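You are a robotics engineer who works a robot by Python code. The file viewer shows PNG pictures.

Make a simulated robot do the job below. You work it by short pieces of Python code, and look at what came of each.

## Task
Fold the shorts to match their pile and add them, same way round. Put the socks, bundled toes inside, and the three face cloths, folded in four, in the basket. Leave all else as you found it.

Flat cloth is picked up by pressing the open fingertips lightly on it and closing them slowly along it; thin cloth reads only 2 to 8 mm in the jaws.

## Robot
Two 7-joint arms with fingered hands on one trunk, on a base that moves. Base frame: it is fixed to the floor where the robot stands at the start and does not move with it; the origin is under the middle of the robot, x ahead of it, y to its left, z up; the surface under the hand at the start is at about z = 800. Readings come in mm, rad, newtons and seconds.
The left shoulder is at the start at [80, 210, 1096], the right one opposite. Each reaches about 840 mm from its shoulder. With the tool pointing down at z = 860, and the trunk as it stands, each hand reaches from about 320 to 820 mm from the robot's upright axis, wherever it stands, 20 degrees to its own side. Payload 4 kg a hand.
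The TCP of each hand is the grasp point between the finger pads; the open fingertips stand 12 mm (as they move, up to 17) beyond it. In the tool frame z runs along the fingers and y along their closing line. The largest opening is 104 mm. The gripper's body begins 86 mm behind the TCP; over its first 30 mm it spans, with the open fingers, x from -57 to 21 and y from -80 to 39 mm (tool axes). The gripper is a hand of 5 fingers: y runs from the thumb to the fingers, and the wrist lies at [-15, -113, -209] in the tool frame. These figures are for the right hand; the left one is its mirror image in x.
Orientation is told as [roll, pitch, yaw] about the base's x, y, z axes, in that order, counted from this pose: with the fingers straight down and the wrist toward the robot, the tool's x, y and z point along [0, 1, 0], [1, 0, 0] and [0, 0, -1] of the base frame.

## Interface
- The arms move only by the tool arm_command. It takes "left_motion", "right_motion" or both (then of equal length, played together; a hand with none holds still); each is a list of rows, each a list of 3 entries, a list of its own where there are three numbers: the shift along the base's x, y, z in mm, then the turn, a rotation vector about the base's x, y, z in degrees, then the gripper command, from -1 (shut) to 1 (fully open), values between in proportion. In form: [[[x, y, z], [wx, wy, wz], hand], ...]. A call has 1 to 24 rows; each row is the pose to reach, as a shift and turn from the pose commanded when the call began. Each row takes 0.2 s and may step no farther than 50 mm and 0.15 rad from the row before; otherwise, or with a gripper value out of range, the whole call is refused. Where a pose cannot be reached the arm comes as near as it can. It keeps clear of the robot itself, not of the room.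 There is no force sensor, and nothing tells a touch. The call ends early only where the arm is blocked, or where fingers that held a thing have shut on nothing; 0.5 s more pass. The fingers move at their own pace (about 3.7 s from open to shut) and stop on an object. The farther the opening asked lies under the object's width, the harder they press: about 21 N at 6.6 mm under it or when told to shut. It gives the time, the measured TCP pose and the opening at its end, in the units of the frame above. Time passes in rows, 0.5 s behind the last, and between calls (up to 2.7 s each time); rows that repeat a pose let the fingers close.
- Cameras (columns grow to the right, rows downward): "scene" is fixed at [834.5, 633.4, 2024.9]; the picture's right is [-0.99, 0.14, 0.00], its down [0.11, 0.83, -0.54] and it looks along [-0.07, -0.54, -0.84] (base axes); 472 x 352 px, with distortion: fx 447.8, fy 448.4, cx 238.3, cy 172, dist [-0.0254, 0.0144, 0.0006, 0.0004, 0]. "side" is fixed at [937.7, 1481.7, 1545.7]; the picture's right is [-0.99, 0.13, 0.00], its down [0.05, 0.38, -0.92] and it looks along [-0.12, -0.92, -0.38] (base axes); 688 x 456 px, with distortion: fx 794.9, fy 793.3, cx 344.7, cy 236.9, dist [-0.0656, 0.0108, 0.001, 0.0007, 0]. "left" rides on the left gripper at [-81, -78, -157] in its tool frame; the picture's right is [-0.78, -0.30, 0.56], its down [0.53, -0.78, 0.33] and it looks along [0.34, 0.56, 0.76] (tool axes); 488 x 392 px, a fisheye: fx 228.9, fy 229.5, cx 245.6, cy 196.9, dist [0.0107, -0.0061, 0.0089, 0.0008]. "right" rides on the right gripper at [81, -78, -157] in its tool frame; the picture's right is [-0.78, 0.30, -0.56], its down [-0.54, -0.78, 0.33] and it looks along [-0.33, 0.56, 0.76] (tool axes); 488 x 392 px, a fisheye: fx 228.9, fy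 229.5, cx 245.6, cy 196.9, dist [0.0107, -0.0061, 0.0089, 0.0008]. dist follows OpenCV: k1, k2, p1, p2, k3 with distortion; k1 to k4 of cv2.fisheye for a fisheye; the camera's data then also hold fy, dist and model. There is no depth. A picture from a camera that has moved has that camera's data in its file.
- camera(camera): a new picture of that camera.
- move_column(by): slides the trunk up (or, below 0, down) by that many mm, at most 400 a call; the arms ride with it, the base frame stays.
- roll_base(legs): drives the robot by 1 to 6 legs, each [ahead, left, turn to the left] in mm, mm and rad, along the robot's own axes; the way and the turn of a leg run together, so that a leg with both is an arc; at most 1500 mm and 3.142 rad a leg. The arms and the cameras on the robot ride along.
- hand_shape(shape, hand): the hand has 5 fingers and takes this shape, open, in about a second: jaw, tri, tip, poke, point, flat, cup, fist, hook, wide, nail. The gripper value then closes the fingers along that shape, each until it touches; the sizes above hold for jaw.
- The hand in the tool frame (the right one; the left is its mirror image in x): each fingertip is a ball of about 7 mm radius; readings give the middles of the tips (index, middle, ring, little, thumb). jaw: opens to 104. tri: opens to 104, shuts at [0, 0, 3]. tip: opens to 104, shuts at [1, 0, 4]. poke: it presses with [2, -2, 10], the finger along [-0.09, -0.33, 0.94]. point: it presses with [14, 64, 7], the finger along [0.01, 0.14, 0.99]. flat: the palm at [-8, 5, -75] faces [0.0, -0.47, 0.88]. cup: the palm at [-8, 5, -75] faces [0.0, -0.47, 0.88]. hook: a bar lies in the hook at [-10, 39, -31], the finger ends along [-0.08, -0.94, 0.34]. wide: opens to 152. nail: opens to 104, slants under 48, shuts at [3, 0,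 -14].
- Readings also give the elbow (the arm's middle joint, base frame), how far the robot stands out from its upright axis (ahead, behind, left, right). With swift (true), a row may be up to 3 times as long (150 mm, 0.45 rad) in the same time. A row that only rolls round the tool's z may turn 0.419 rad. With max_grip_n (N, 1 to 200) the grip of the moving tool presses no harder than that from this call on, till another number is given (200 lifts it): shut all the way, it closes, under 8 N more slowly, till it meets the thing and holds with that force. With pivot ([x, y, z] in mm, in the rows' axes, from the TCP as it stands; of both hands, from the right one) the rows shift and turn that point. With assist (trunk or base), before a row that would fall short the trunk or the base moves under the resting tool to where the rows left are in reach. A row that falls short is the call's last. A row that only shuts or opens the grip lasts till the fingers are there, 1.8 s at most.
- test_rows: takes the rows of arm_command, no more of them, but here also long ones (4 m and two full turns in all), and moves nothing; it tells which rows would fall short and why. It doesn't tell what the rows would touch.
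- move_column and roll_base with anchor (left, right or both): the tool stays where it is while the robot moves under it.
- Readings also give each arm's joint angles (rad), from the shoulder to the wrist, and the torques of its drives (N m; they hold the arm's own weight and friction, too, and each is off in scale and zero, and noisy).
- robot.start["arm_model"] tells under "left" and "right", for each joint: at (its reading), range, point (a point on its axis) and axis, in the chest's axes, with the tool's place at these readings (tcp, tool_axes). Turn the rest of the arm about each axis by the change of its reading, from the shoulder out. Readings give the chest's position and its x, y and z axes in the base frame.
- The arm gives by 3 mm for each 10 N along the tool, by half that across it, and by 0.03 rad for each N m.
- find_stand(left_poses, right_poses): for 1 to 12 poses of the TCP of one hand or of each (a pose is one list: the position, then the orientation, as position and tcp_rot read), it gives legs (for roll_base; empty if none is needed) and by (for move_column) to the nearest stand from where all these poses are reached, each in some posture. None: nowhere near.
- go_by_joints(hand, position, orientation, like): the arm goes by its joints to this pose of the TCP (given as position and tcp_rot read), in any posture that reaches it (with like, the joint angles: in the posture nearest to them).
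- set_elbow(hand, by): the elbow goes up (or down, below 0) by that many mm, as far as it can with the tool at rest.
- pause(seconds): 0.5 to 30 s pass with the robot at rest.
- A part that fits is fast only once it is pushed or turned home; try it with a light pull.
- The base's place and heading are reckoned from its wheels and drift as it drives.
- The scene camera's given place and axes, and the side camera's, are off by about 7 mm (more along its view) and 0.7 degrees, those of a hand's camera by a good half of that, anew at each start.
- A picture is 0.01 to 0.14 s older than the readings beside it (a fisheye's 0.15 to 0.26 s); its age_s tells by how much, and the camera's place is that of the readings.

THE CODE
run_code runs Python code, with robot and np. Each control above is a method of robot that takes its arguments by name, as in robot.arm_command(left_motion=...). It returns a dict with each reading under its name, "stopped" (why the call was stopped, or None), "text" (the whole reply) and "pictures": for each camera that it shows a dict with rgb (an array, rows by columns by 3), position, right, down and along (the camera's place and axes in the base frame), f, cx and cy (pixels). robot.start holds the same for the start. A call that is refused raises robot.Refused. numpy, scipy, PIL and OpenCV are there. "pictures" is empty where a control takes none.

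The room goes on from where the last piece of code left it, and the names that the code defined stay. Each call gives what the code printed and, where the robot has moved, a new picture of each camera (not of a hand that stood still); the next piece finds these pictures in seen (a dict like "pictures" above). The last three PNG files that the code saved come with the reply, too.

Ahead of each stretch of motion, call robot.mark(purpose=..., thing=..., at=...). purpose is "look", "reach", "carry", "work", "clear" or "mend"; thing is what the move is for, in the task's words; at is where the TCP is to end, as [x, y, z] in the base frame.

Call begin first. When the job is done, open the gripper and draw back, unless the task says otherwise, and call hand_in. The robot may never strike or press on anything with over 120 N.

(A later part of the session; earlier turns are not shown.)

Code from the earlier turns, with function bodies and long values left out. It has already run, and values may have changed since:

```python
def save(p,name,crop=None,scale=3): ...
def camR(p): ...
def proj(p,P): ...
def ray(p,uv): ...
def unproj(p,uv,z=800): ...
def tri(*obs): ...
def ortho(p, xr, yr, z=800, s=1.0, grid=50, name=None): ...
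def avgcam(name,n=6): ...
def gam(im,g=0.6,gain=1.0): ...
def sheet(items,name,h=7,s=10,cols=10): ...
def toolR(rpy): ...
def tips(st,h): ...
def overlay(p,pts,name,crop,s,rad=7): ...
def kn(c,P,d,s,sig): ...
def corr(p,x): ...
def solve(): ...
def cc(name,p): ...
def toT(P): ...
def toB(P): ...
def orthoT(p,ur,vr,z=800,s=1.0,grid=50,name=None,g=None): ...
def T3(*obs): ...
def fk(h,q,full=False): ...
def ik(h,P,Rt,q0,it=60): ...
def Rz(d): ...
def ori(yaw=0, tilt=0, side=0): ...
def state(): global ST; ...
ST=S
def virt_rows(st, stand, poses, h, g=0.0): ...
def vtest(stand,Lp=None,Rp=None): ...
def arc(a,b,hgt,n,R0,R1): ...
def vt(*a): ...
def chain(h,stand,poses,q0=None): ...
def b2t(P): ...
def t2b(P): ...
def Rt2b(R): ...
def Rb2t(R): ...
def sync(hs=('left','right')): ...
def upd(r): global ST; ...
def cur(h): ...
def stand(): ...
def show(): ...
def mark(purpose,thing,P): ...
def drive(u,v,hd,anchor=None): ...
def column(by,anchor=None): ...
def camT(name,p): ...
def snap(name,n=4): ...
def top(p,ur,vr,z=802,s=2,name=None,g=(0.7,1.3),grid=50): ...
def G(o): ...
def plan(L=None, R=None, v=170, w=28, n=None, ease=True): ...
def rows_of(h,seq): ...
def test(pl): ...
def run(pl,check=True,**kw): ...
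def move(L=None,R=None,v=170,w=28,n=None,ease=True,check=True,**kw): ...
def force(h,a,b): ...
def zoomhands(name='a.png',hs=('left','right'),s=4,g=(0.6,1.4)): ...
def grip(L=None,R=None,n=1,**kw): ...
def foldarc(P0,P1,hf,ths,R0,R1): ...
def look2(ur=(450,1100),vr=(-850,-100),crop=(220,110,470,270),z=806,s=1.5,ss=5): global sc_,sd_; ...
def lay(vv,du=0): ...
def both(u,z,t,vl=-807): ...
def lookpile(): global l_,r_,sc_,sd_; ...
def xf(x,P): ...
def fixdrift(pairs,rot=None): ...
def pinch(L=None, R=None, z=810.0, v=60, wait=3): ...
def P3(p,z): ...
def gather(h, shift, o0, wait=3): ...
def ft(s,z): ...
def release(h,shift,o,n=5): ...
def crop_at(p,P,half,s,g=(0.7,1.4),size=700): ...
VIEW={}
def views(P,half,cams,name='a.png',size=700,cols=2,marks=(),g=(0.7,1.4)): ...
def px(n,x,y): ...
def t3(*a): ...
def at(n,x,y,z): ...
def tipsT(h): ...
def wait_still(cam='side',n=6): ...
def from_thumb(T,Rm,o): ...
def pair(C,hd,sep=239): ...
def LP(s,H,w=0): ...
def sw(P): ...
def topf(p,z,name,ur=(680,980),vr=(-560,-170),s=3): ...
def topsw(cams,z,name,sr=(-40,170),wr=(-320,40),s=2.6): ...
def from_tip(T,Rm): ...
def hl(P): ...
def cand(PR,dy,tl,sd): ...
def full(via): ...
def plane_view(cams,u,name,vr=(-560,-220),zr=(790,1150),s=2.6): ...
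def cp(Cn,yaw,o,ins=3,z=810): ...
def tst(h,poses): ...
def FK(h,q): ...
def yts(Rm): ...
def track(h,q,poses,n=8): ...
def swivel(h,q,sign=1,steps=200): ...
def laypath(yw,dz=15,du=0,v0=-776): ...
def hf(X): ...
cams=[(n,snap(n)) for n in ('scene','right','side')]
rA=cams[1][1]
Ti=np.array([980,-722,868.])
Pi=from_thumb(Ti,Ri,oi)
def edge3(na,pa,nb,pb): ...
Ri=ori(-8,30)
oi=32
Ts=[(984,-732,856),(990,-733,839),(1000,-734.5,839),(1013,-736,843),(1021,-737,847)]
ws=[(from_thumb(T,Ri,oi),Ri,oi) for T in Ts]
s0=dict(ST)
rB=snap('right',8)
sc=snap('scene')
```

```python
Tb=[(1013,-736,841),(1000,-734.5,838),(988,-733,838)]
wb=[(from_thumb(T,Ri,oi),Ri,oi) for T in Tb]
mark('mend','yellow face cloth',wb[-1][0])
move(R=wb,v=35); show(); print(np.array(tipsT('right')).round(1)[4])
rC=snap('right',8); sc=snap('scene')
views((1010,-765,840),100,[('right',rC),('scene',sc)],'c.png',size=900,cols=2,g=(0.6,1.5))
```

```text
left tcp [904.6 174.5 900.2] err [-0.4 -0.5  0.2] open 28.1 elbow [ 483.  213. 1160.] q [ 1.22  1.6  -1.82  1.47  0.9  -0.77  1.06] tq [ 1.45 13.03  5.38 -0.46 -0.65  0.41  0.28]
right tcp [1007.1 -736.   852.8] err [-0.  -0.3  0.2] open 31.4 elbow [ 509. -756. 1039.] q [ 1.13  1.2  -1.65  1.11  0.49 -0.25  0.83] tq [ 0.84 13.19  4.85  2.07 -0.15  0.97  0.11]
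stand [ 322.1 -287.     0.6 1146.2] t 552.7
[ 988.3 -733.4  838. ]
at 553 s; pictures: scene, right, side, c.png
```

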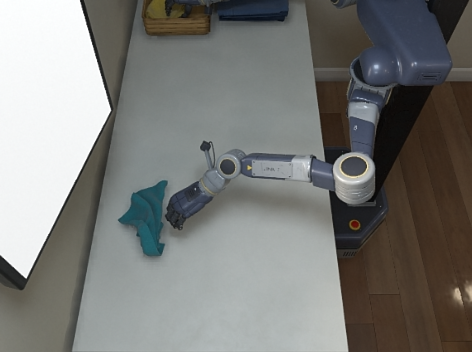

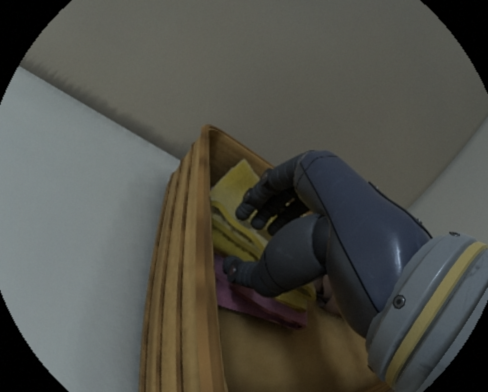

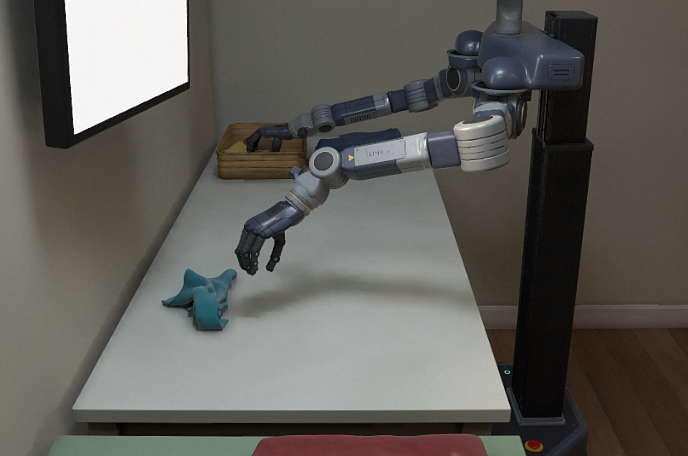

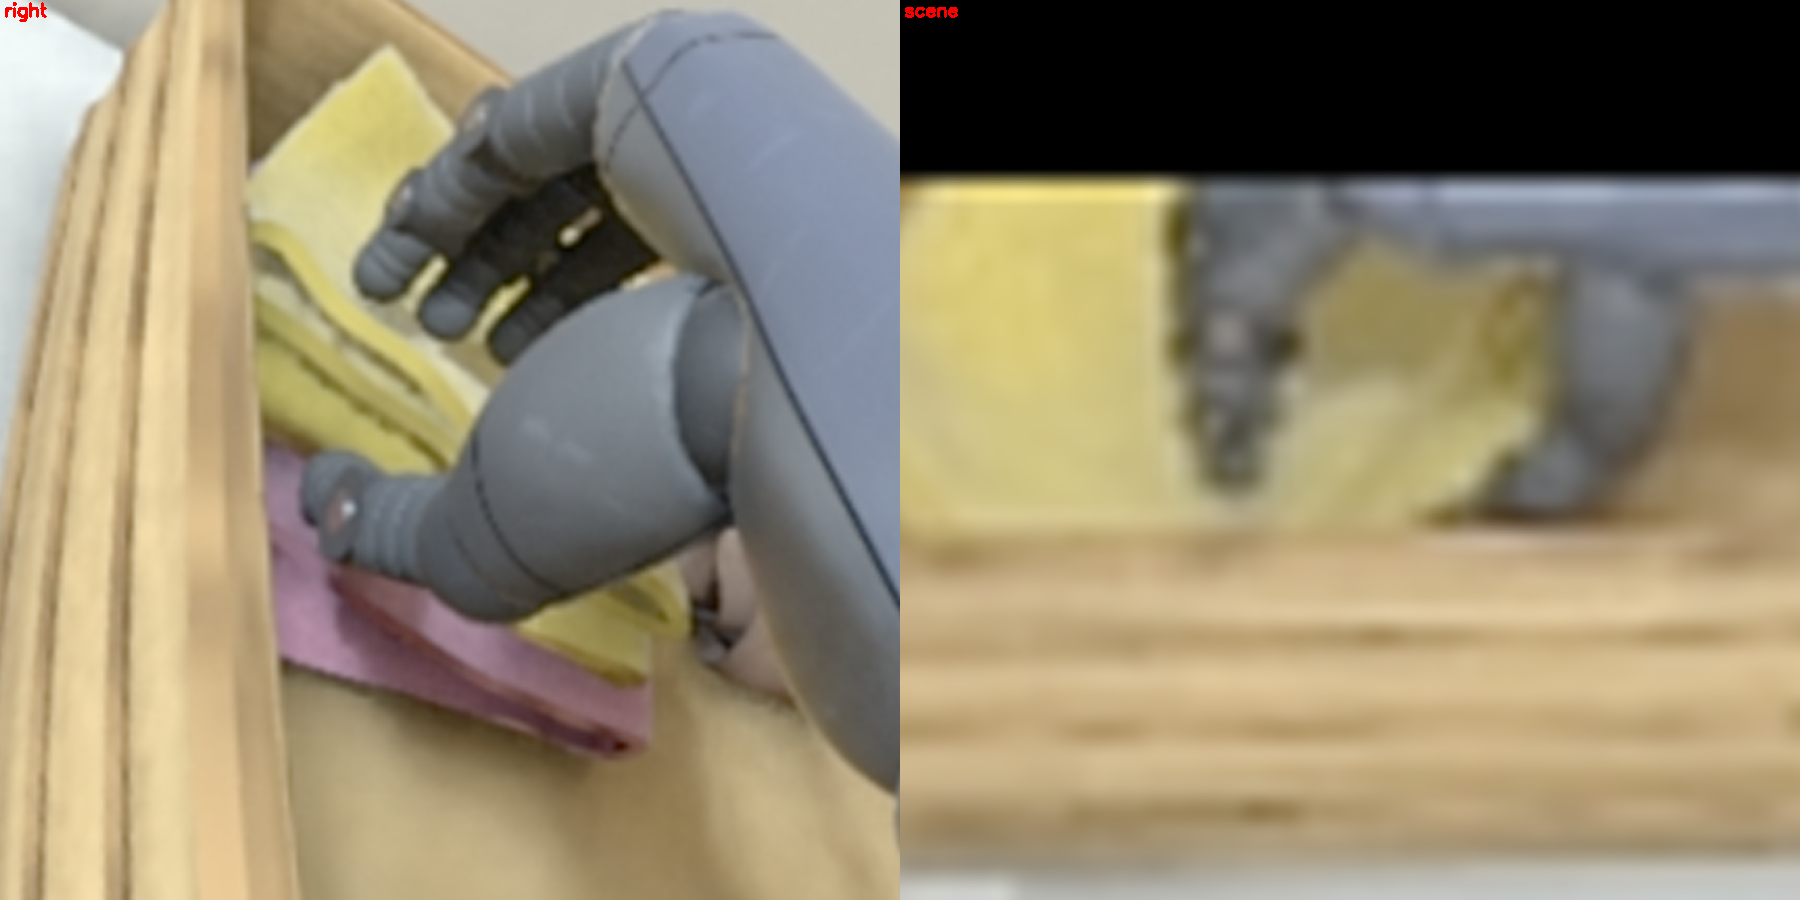

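```python
mark('clear','yellow face cloth',(1015,-785,925))
move(R=[((1003,-738,880),ori(-8,27),32),((1015,-785,925),ori(-12,10),32)],v=90); show()
rD=snap('right',8); sc=snap('scene')
views((1030,-770,840),105,[('right',rD),('C',rC)],'c.png',size=900,cols=2,g=(0.6,1.5))
top(rD,(900,1140),(-900,-670),z=838,s=4,name='d.png',grid=20,g=(0.6,1.5));
```

```text
left tcp [904.7 174.5 900.2] err [-0.3 -0.5  0.2] open 28.1 elbow [ 483.  213. 1161.] q [ 1.22  1.6  -1.82  1.47  0.9  -0.76  1.06] tq [ 1.59 13.18  5.4  -0.4  -0.61  0.39  0.26]
right tcp [1015.5 -784.7  924.6] err [ 0.5  0.3 -0.4] open 31.4 elbow [ 569. -746. 1167.] q [ 0.93  1.62 -1.85  0.8   1.72 -0.58  0.11] tq [ 1.   16.29  3.47 -1.08 -0.05  1.23  0.15]
stand [ 322.1 -287.     0.6 1147.8] t 554.5
at 555 s; pictures: scene, right, side, c.png, d.png
```

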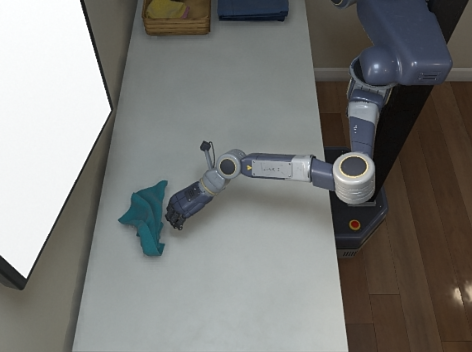

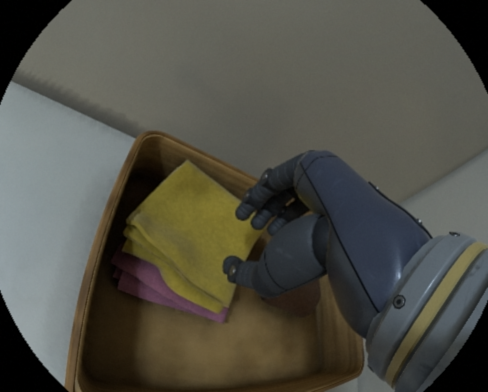

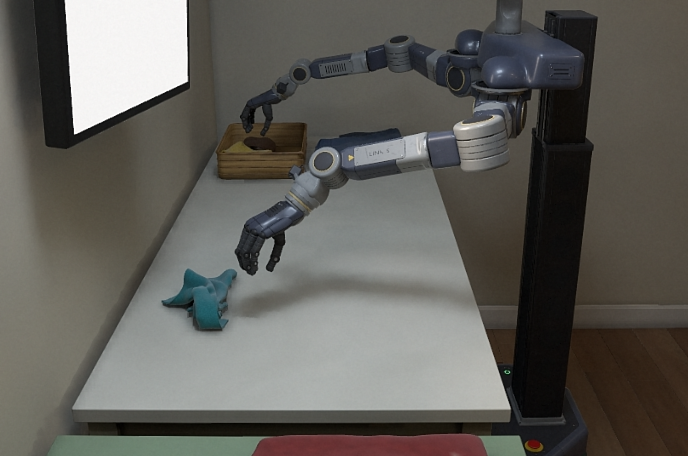

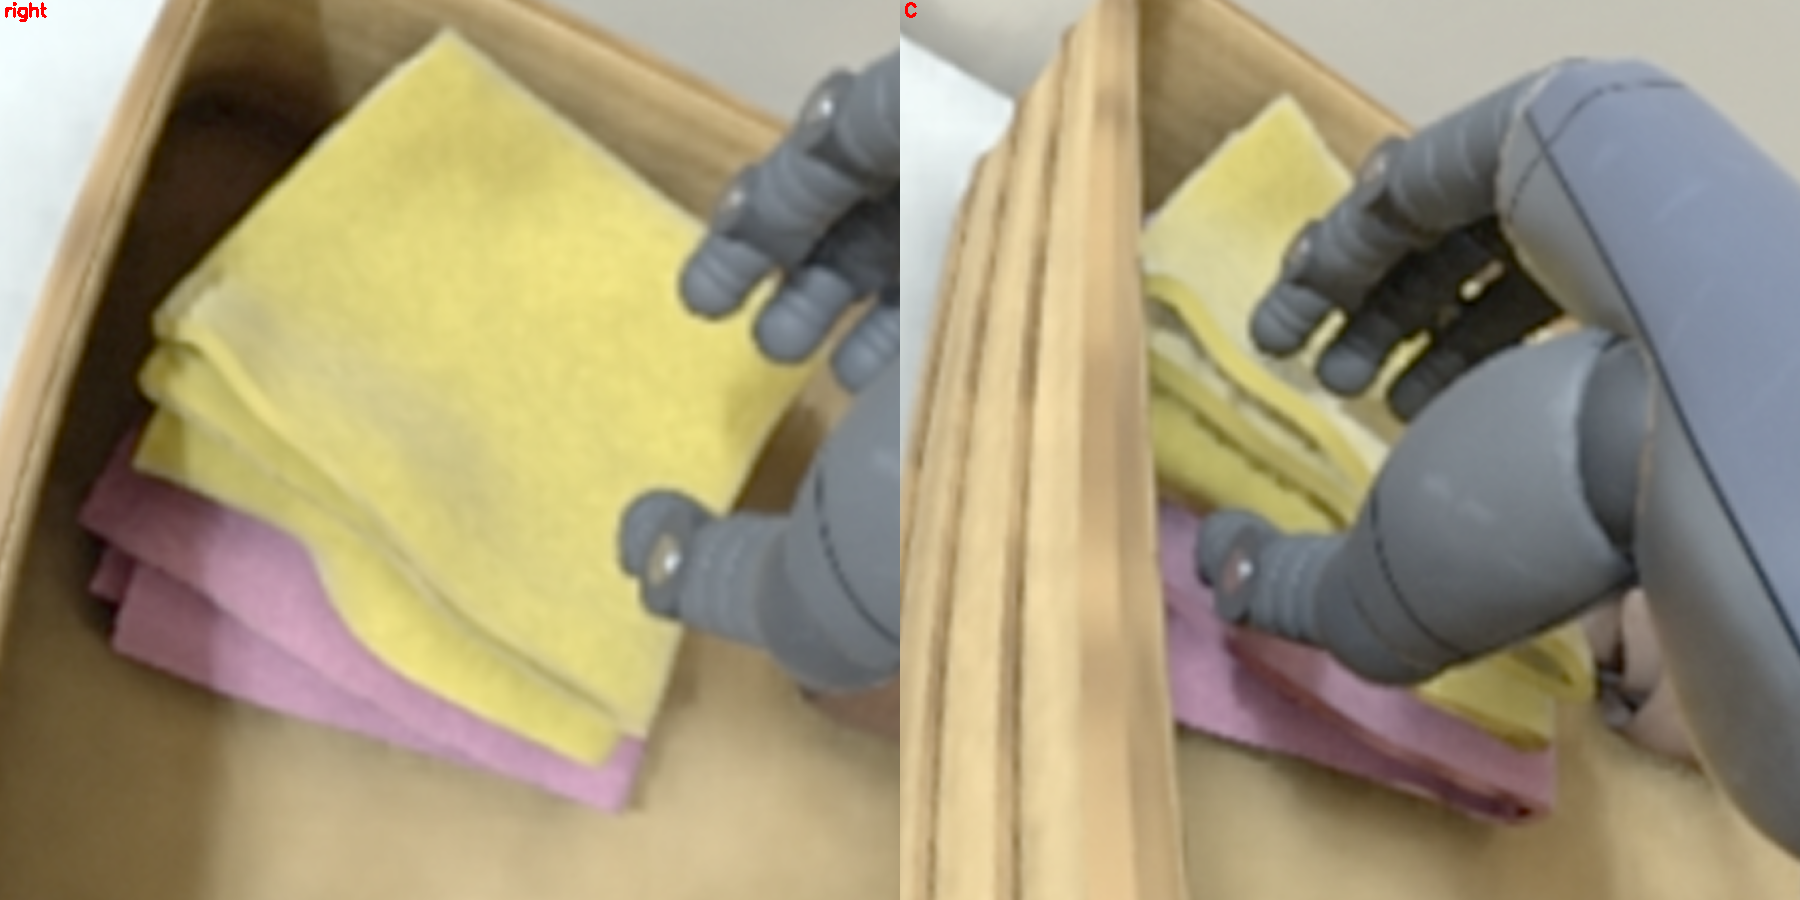

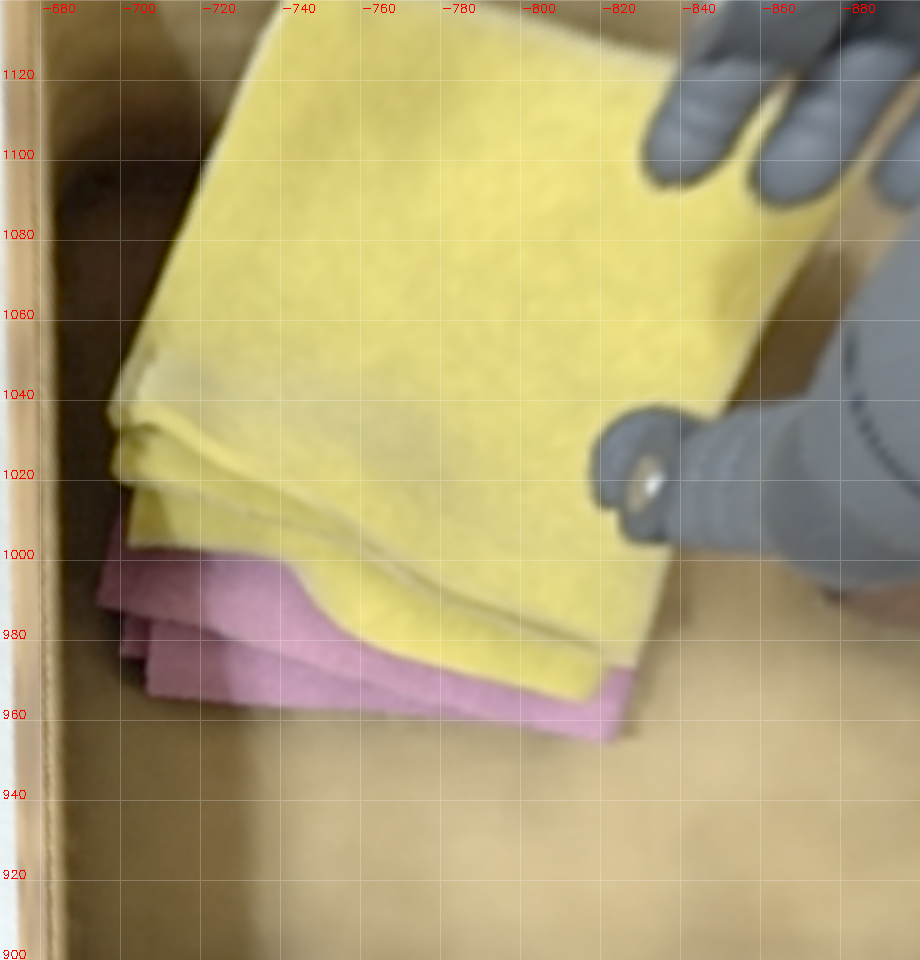

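```python
Rs=ori(-2,13)
w1=[((1050,-760,905),ori(-6,12),14),((1072,-741,878),Rs,2),((1072,-740,856),Rs,2)]
w2=[((1047,-739,855),Rs,2)]
t=tst('right',[(a,b) for a,b,c in w1+w2]); print(t)
mark('mend','yellow face cloth',w2[-1][0])
move(R=w1,v=70); rE=snap('right',6)
move(R=w2,v=30); show(); print(np.array(tipsT('right')).round(1))
rF=snap('right',6)
views((1030,-760,845),85,[('before',rE),('after',rF)],'c.png',size=900,cols=2,g=(0.6,1.5))
```

```text
every row is in reach
left tcp [904.6 174.4 900.2] err [-0.4 -0.6  0.2] open 28.1 elbow [ 482.  213. 1160.] q [ 1.22  1.6  -1.82  1.47  0.9  -0.77  1.06] tq [ 1.67 13.23  5.52 -0.22 -0.64  0.43  0.29]
right tcp [1047.2 -739.5  855.1] err [ 0.2 -0.5  0.1] open 0.0 elbow [ 595. -725. 1105.] q [ 0.82  1.42 -1.76  0.65  1.82 -0.47 -0.24] tq [ 0.31 16.43  3.3  -0.18  0.19  1.1   0.08]
stand [ 322.1 -287.     0.6 1146.7] t 558.2
[[1056.6 -737.2  851.8]
 [1051.  -750.5  852.5]
 [1046.4 -766.9  855.5]
 [1044.6 -782.2  867.4]
 [1047.4 -740.9  853.8]]
at 558 s; pictures: scene, right, side, c.png
```

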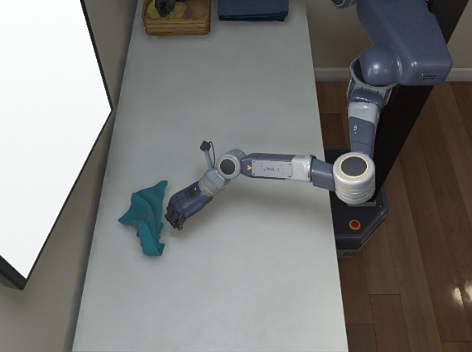

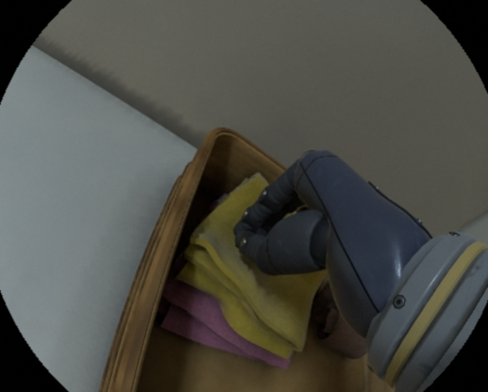

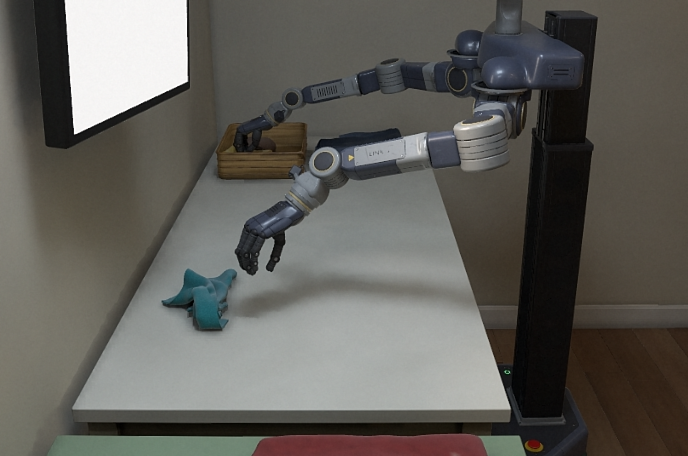

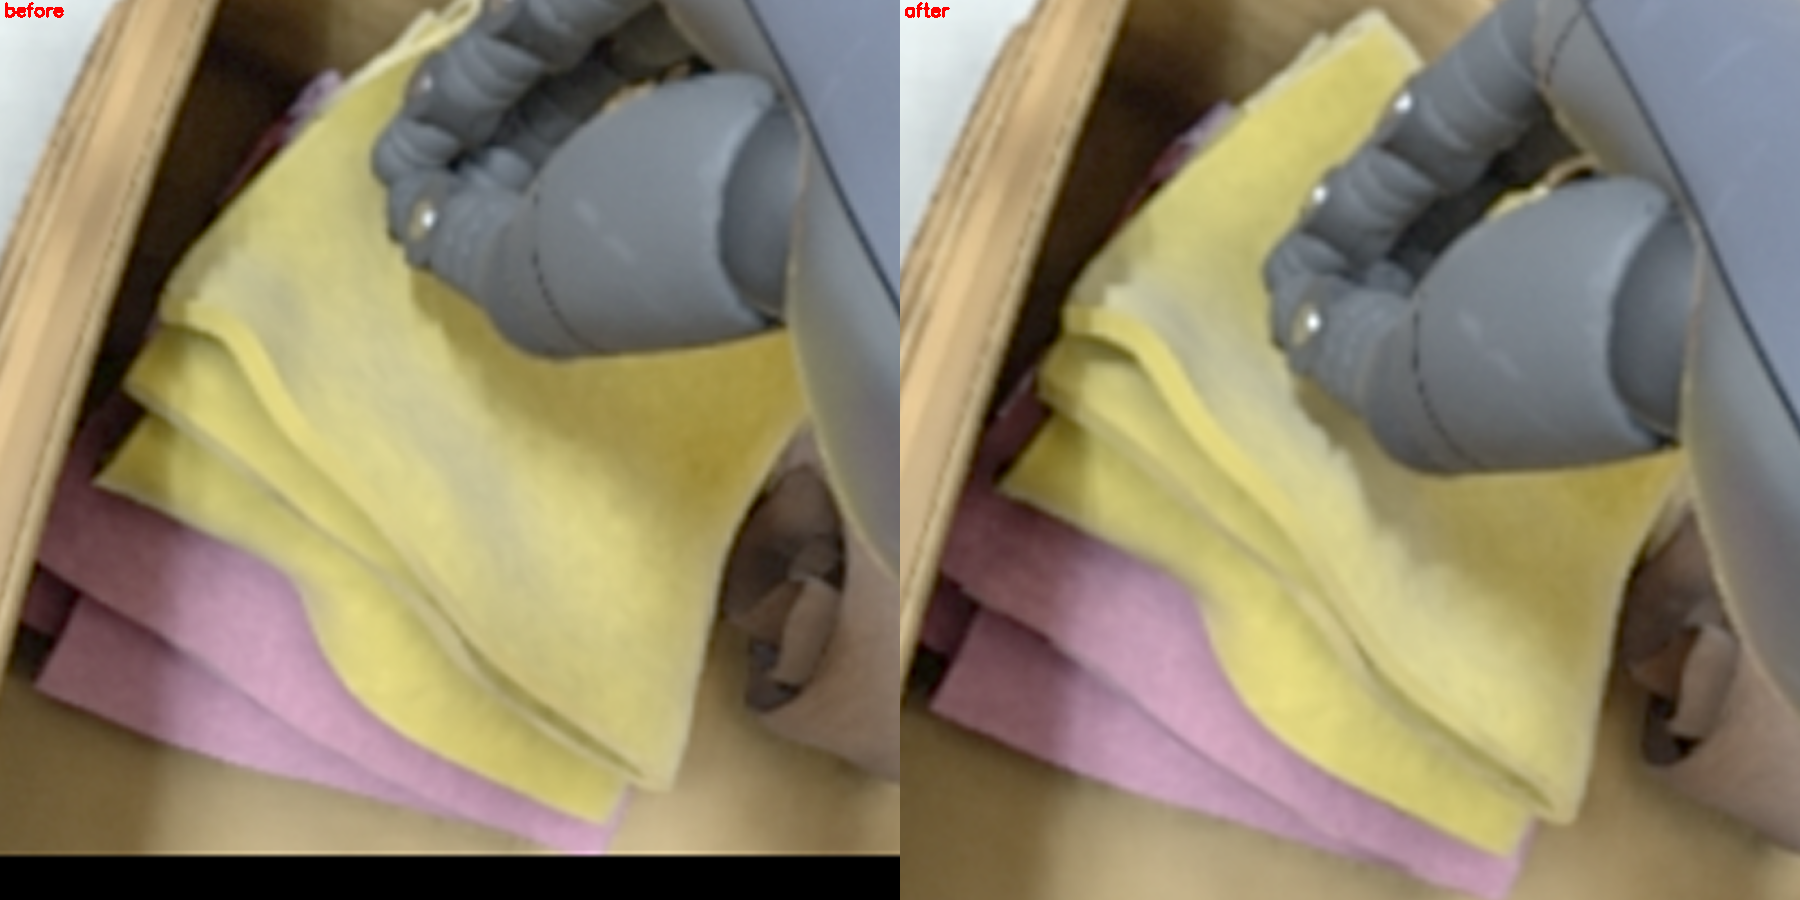

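```python
Ri=ori(2,6); oi=30
Ti=np.array([1010,-713,874.]); Pi=from_thumb(Ti,Ri,oi); print(Pi)
mark('mend','yellow face cloth',Pi-[0,0,24])
move(R=[((1046,-736,880),ori(-1,11),8),(Pi+[2,-3,6],Ri,26),(Pi,Ri,oi)],n=7); show()
rG=snap('right',8)
views((1025,-725,850),45,[('G',rG),('D',rD)],'c.png',size=900,cols=2,g=(0.6,1.5))
```

```text
[1032.55 -712.21  879.39]
left tcp [904.9 174.5 900.2] err [-0.1 -0.5  0.2] open 28.1 elbow [ 482.  213. 1158.] q [ 1.22  1.61 -1.81  1.48  0.92 -0.77  1.05] tq [ 1.56 13.14  5.52 -0.3  -0.51  0.35  0.25]
right tcp [1032.9 -712.7  879.2] err [ 0.3 -0.5 -0.2] open 30.4 elbow [ 599. -724. 1133.] q [ 0.81  1.53 -1.8   0.71  1.86 -0.64 -0.21] tq [ 0.63 16.61  3.55 -0.87  0.3   1.    0.1 ]
stand [ 322.1 -287.     0.6 1140.9] t 560.1
at 560 s; pictures: scene, right, side, c.png
```

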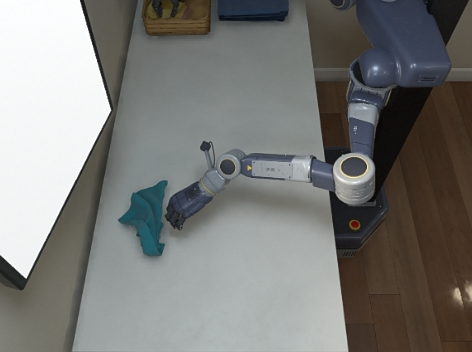

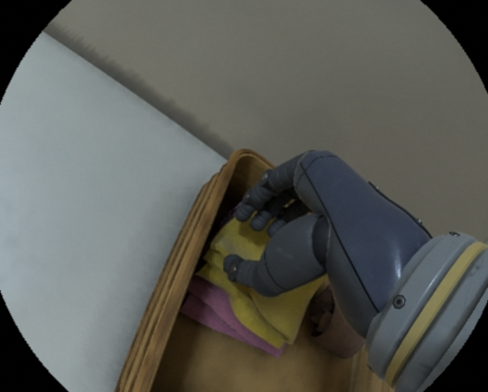

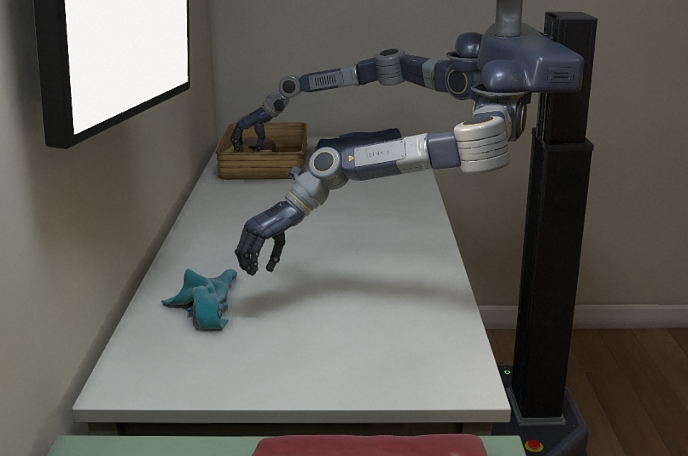

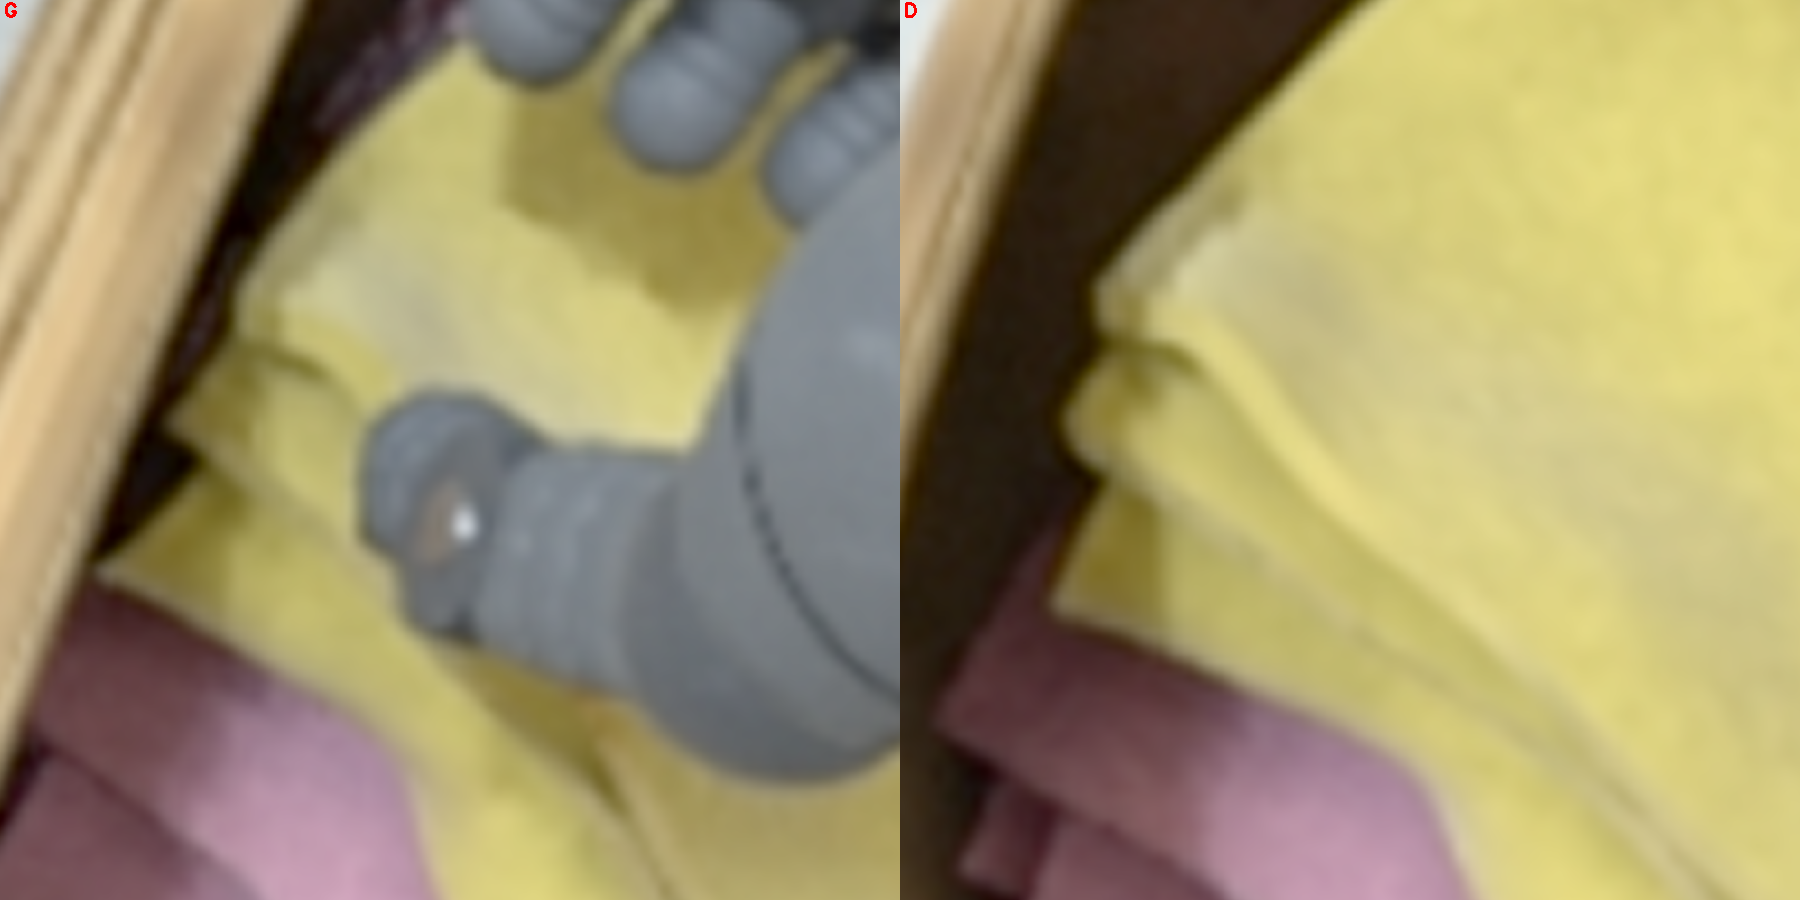

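```python
for a in ([('G',238,325),('D',1100,315)],[('G',168,425),('D',1068,435)],[('G',100,575),('D',1055,605)],[('G',355,335),('D',1215,325)]): print(t3(*a))
for nm,p,z in (('top',(238,325),857),('lip',(330,365),857),('2nd',(168,425),849),('2nd b',(300,520),846),('3rd',(100,575),840)): print(nm,at('G',*p,z))
views((1025,-715,850),40,[('G',rG),('F',rF)],'c.png',size=900,cols=2,g=(0.6,1.5),marks=[(1020,-705,860),(1020,-705,850),(1008,-708,848)])
```

```text
(array([1024.4, -697.6,  855.6]), [1.9, 1.9])
(array([1016.4, -698.6,  845.2]), [1.7, 1.7])
(array([1004.6, -702.8,  830.9]), [1.6, 1.6])
(array([1028. , -708.2,  857.2]), [1.0, 1.0])
top [1021.6 -697.1  857. ]
lip [1022.9 -706.9  857. ]
2nd [1013.  -697.2  849. ]
2nd b [1012.3 -714.2  846. ]
3rd [ 999.9 -699.6  840. ]
at 560 s; pictures: c.png
```

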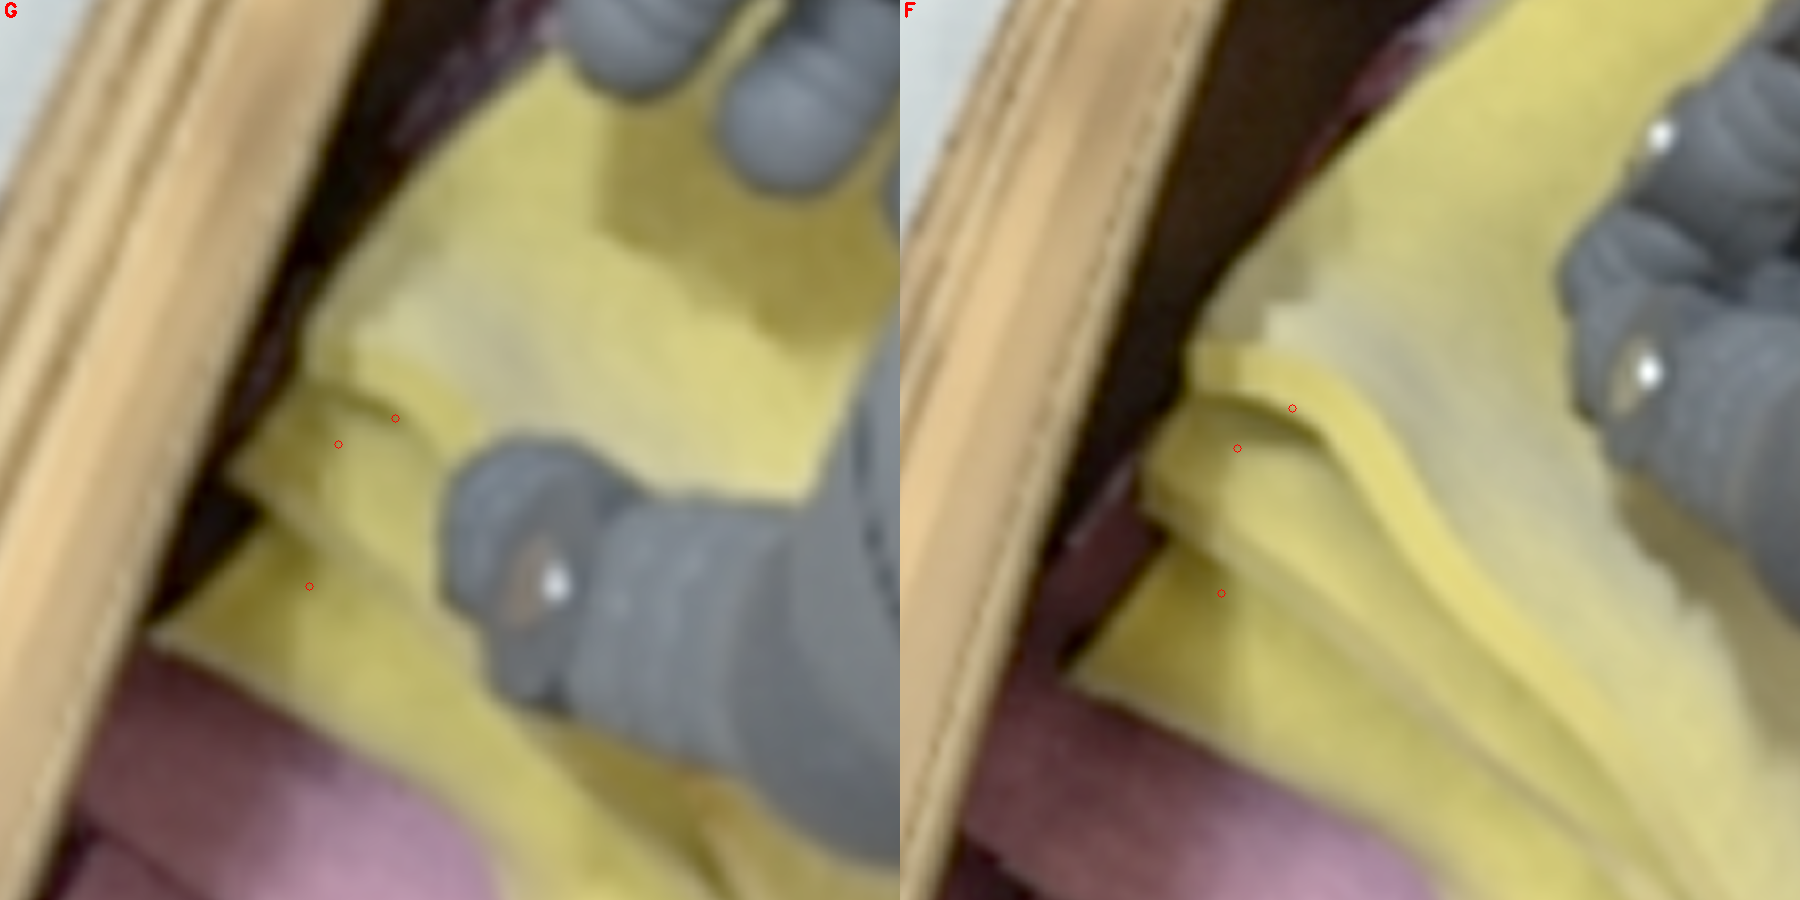

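```python
Ri=ori(-10,4); oi=30
Ti=np.array([1014,-709,848.]); Pi=from_thumb(Ti,Ri,oi); print(Pi)
mark('mend','yellow face cloth',Pi)
move(R=[(Pi+[0,0,14],Ri,oi),(Pi,Ri,oi)],v=45); show(); print(np.array(tipsT('right')).round(1))
rH=snap('right',8)
views((1030,-715,852),42,[('H',rH)],'c.png',size=900,cols=1,g=(0.6,1.5))
```

```text
[1036.39 -712.95  852.6 ]
left tcp [904.6 174.6 900.2] err [-0.4 -0.4  0.2] open 28.1 elbow [ 482.  213. 1158.] q [ 1.22  1.61 -1.81  1.48  0.92 -0.77  1.05] tq [ 1.46 12.86  5.35 -0.57 -0.64  0.43  0.28]
right tcp [1036.8 -713.3  853.4] err [ 0.4 -0.3  0.8] open 30.4 elbow [ 616. -708. 1139.] q [ 0.73  1.54 -1.95  0.69  1.71 -0.6   0.2 ] tq [ 0.94 16.31  2.96 -1.63 -0.15  1.02  0.15]
stand [ 322.1 -287.     0.6 1141.3] t 561.5
[[1059.8 -711.6  850.7]
 [1057.3 -728.   850.9]
 [1053.4 -744.5  854.8]
 [1053.5 -760.5  867.1]
 [1014.4 -708.8  849. ]]
at 562 s; pictures: scene, right, side, c.png
```

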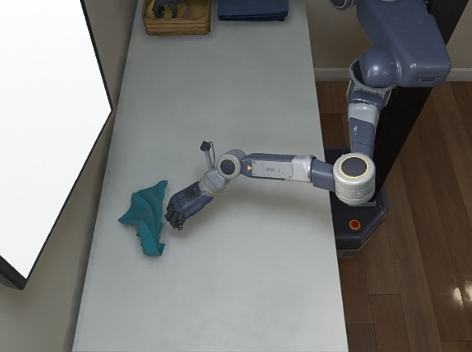

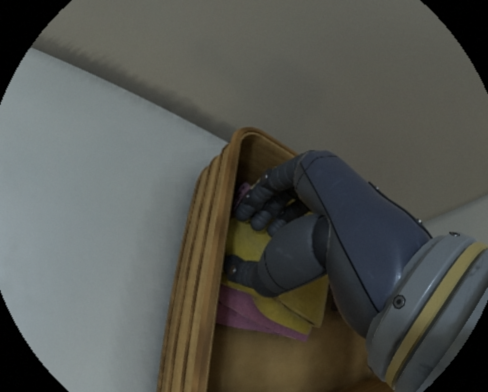

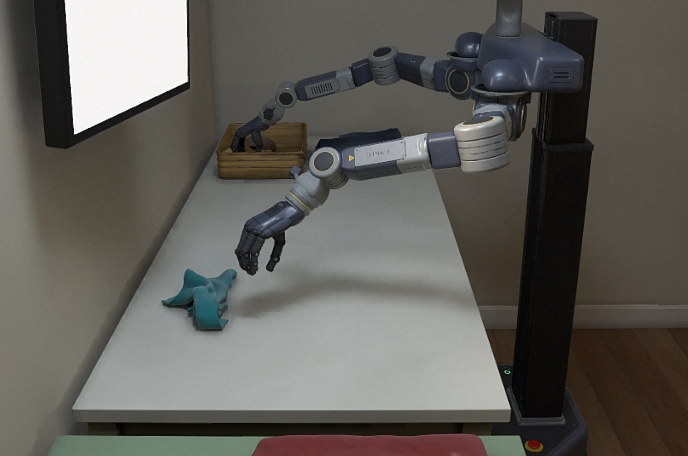

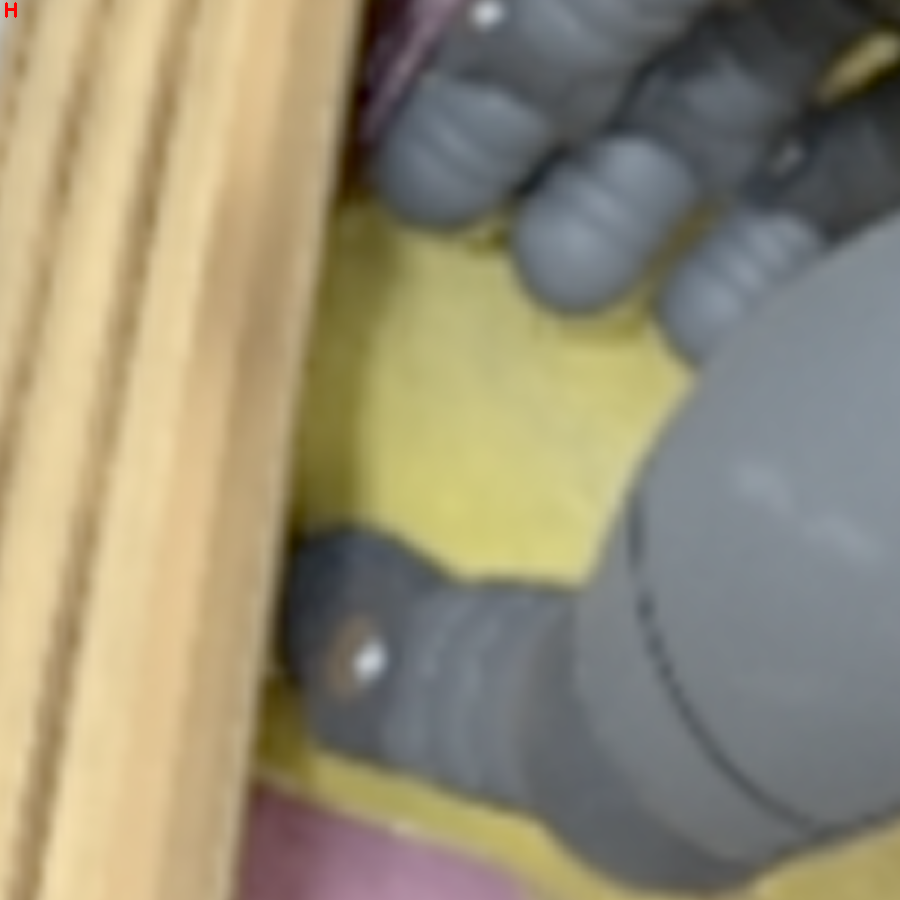

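```python
mark('mend','yellow face cloth',Pi-Ri[:,1]*13)
sh=-Ri[:,1]*13; sh[2]=-1
run({'right':gather('right',sh,30,wait=1)},check=False,max_grip_n=8); show(); print(np.array(ST['right_fingertips']))
rI=snap('right',8)
views((1025,-725,852),60,[('I',rI),('scene',snap('scene'))],'c.png',size=900,cols=2,g=(0.6,1.5))
```

```text
left tcp [904.7 174.6 900.2] err [-0.3 -0.4  0.2] open 28.1 elbow [ 482.  213. 1159.] q [ 1.22  1.61 -1.81  1.48  0.92 -0.77  1.06] tq [ 1.36 13.01  5.21 -0.35 -0.67  0.48  0.25]
right tcp [1023.8 -711.1  852.2] err [ 0.1 -0.4  0.6] open 0.0 elbow [ 608. -716. 1150.] q [ 0.78  1.57 -2.    0.79  1.69 -0.57  0.28] tq [ 0.78 16.14  3.02 -1.04 -0.11  0.8   0.18]
stand [ 322.1 -287.     0.6 1142. ] t 563.9
[[  5.8   4.7   5.3]
 [-11.3   4.3   4.7]
 [-27.7  -0.1   0.9]
 [-43.5   2.2 -12.3]
 [ -0.2 -11.9   4.3]]
at 564 s; pictures: scene, right, side, c.png
```

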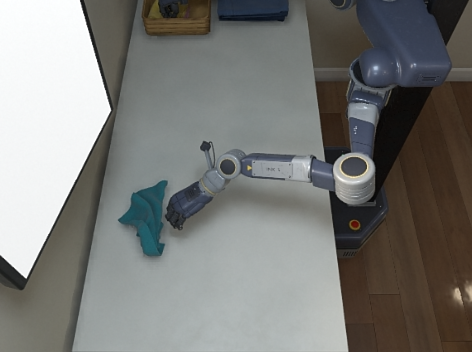

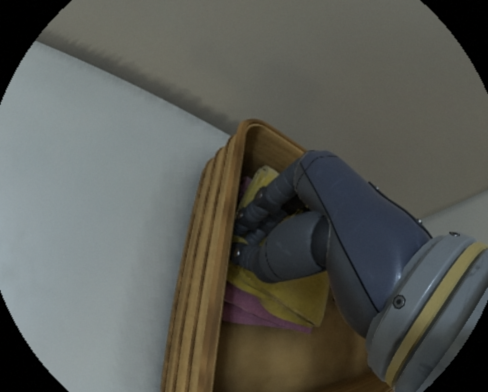

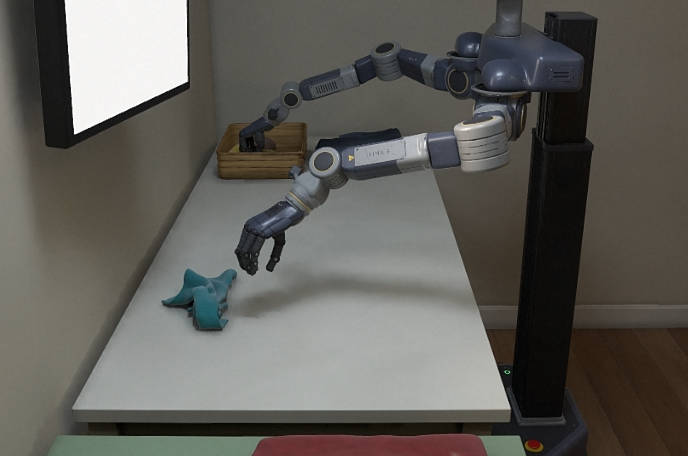

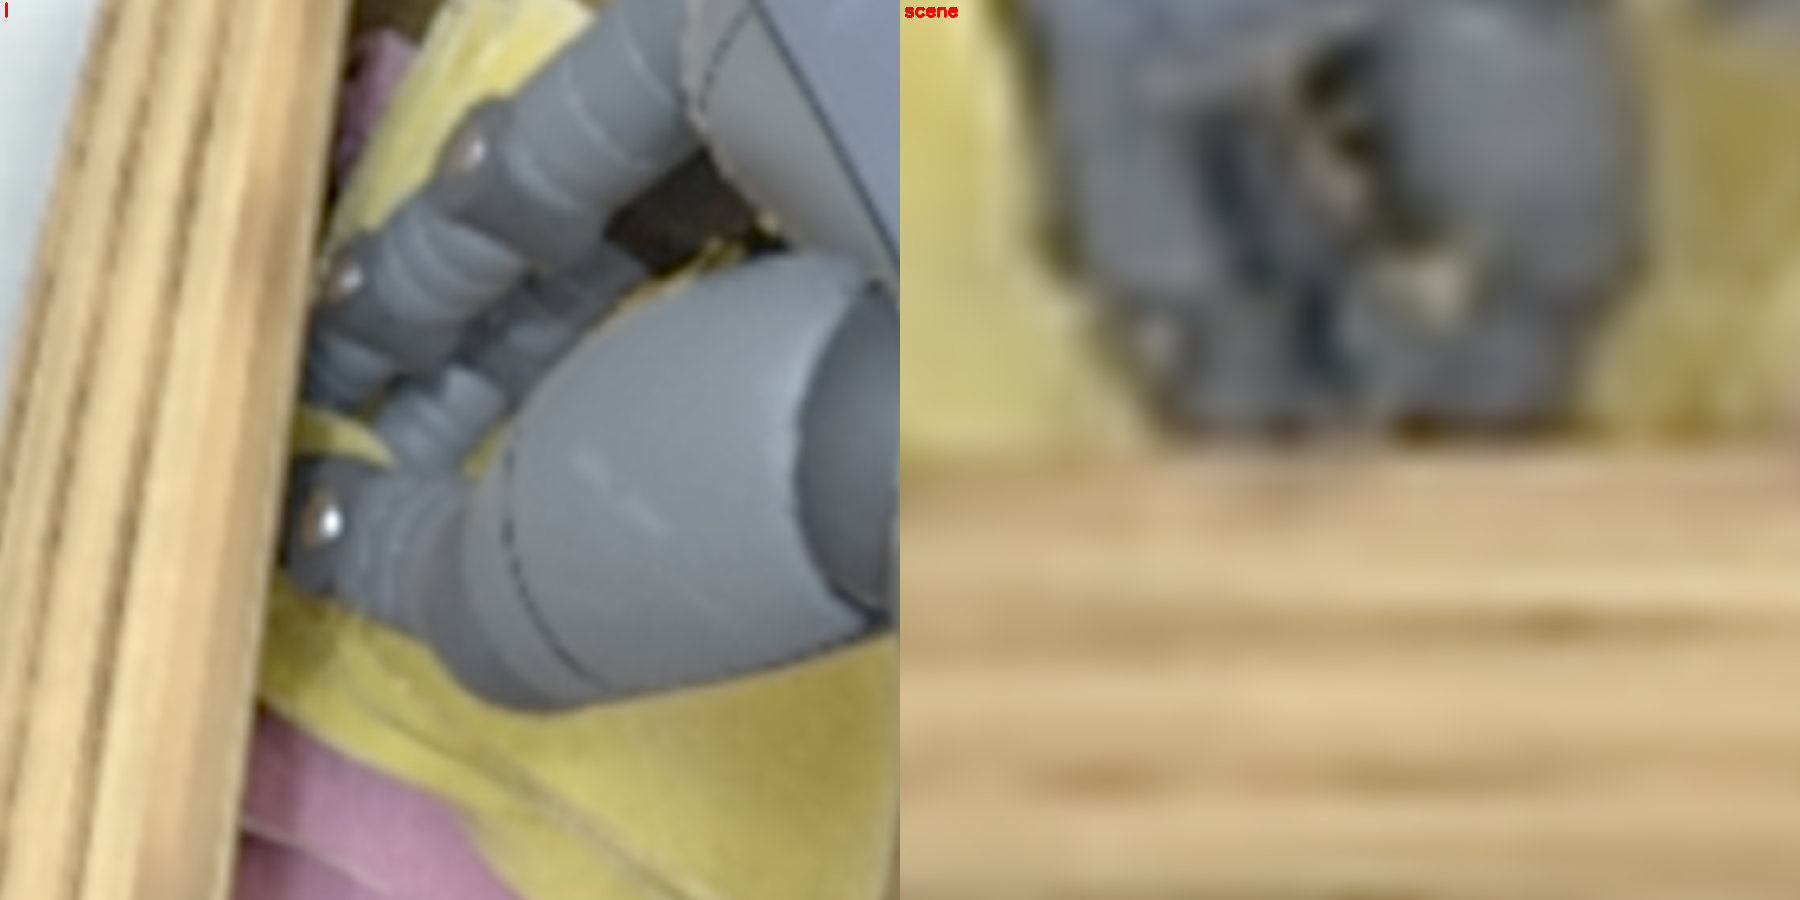

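```python
P,Rm=cur('right')
mark('mend','yellow face cloth',P+[-15,-2,8])
move(R=[(P+[-3,-1,9],ori(-6,7)),(P+[-15,-3,8],ori(0,8))],v=25,w=14); show(); print(np.array(ST['right_fingertips']))
rJ=snap('right',8)
views((1025,-750,848),80,[('J',rJ),('F',rF)],'c.png',size=900,cols=2,g=(0.6,1.5))
```

```text
left tcp [904.6 174.5 900.2] err [-0.4 -0.5  0.2] open 28.1 elbow [ 482.  213. 1159.] q [ 1.22  1.61 -1.81  1.48  0.92 -0.77  1.05] tq [ 1.48 12.8   5.41 -0.49 -0.69  0.41  0.26]
right tcp [1008.9 -713.8  859.6] err [ 0.3 -0.2  0. ] open 0.0 elbow [ 576. -742. 1135.] q [ 0.91  1.53 -1.88  0.89  1.75 -0.52 -0.03] tq [ 1.06 14.95  4.42 -1.06  0.19  0.95  0.07]
stand [ 322.1 -287.     0.6 1142. ] t 565.4
[[  6.3   6.    4.6]
 [-11.3   4.3   4.7]
 [-28.3  -0.1   0.3]
 [-43.5   2.2 -12.3]
 [  0.7 -11.4   4.4]]
at 565 s; pictures: scene, right, side, c.png
```

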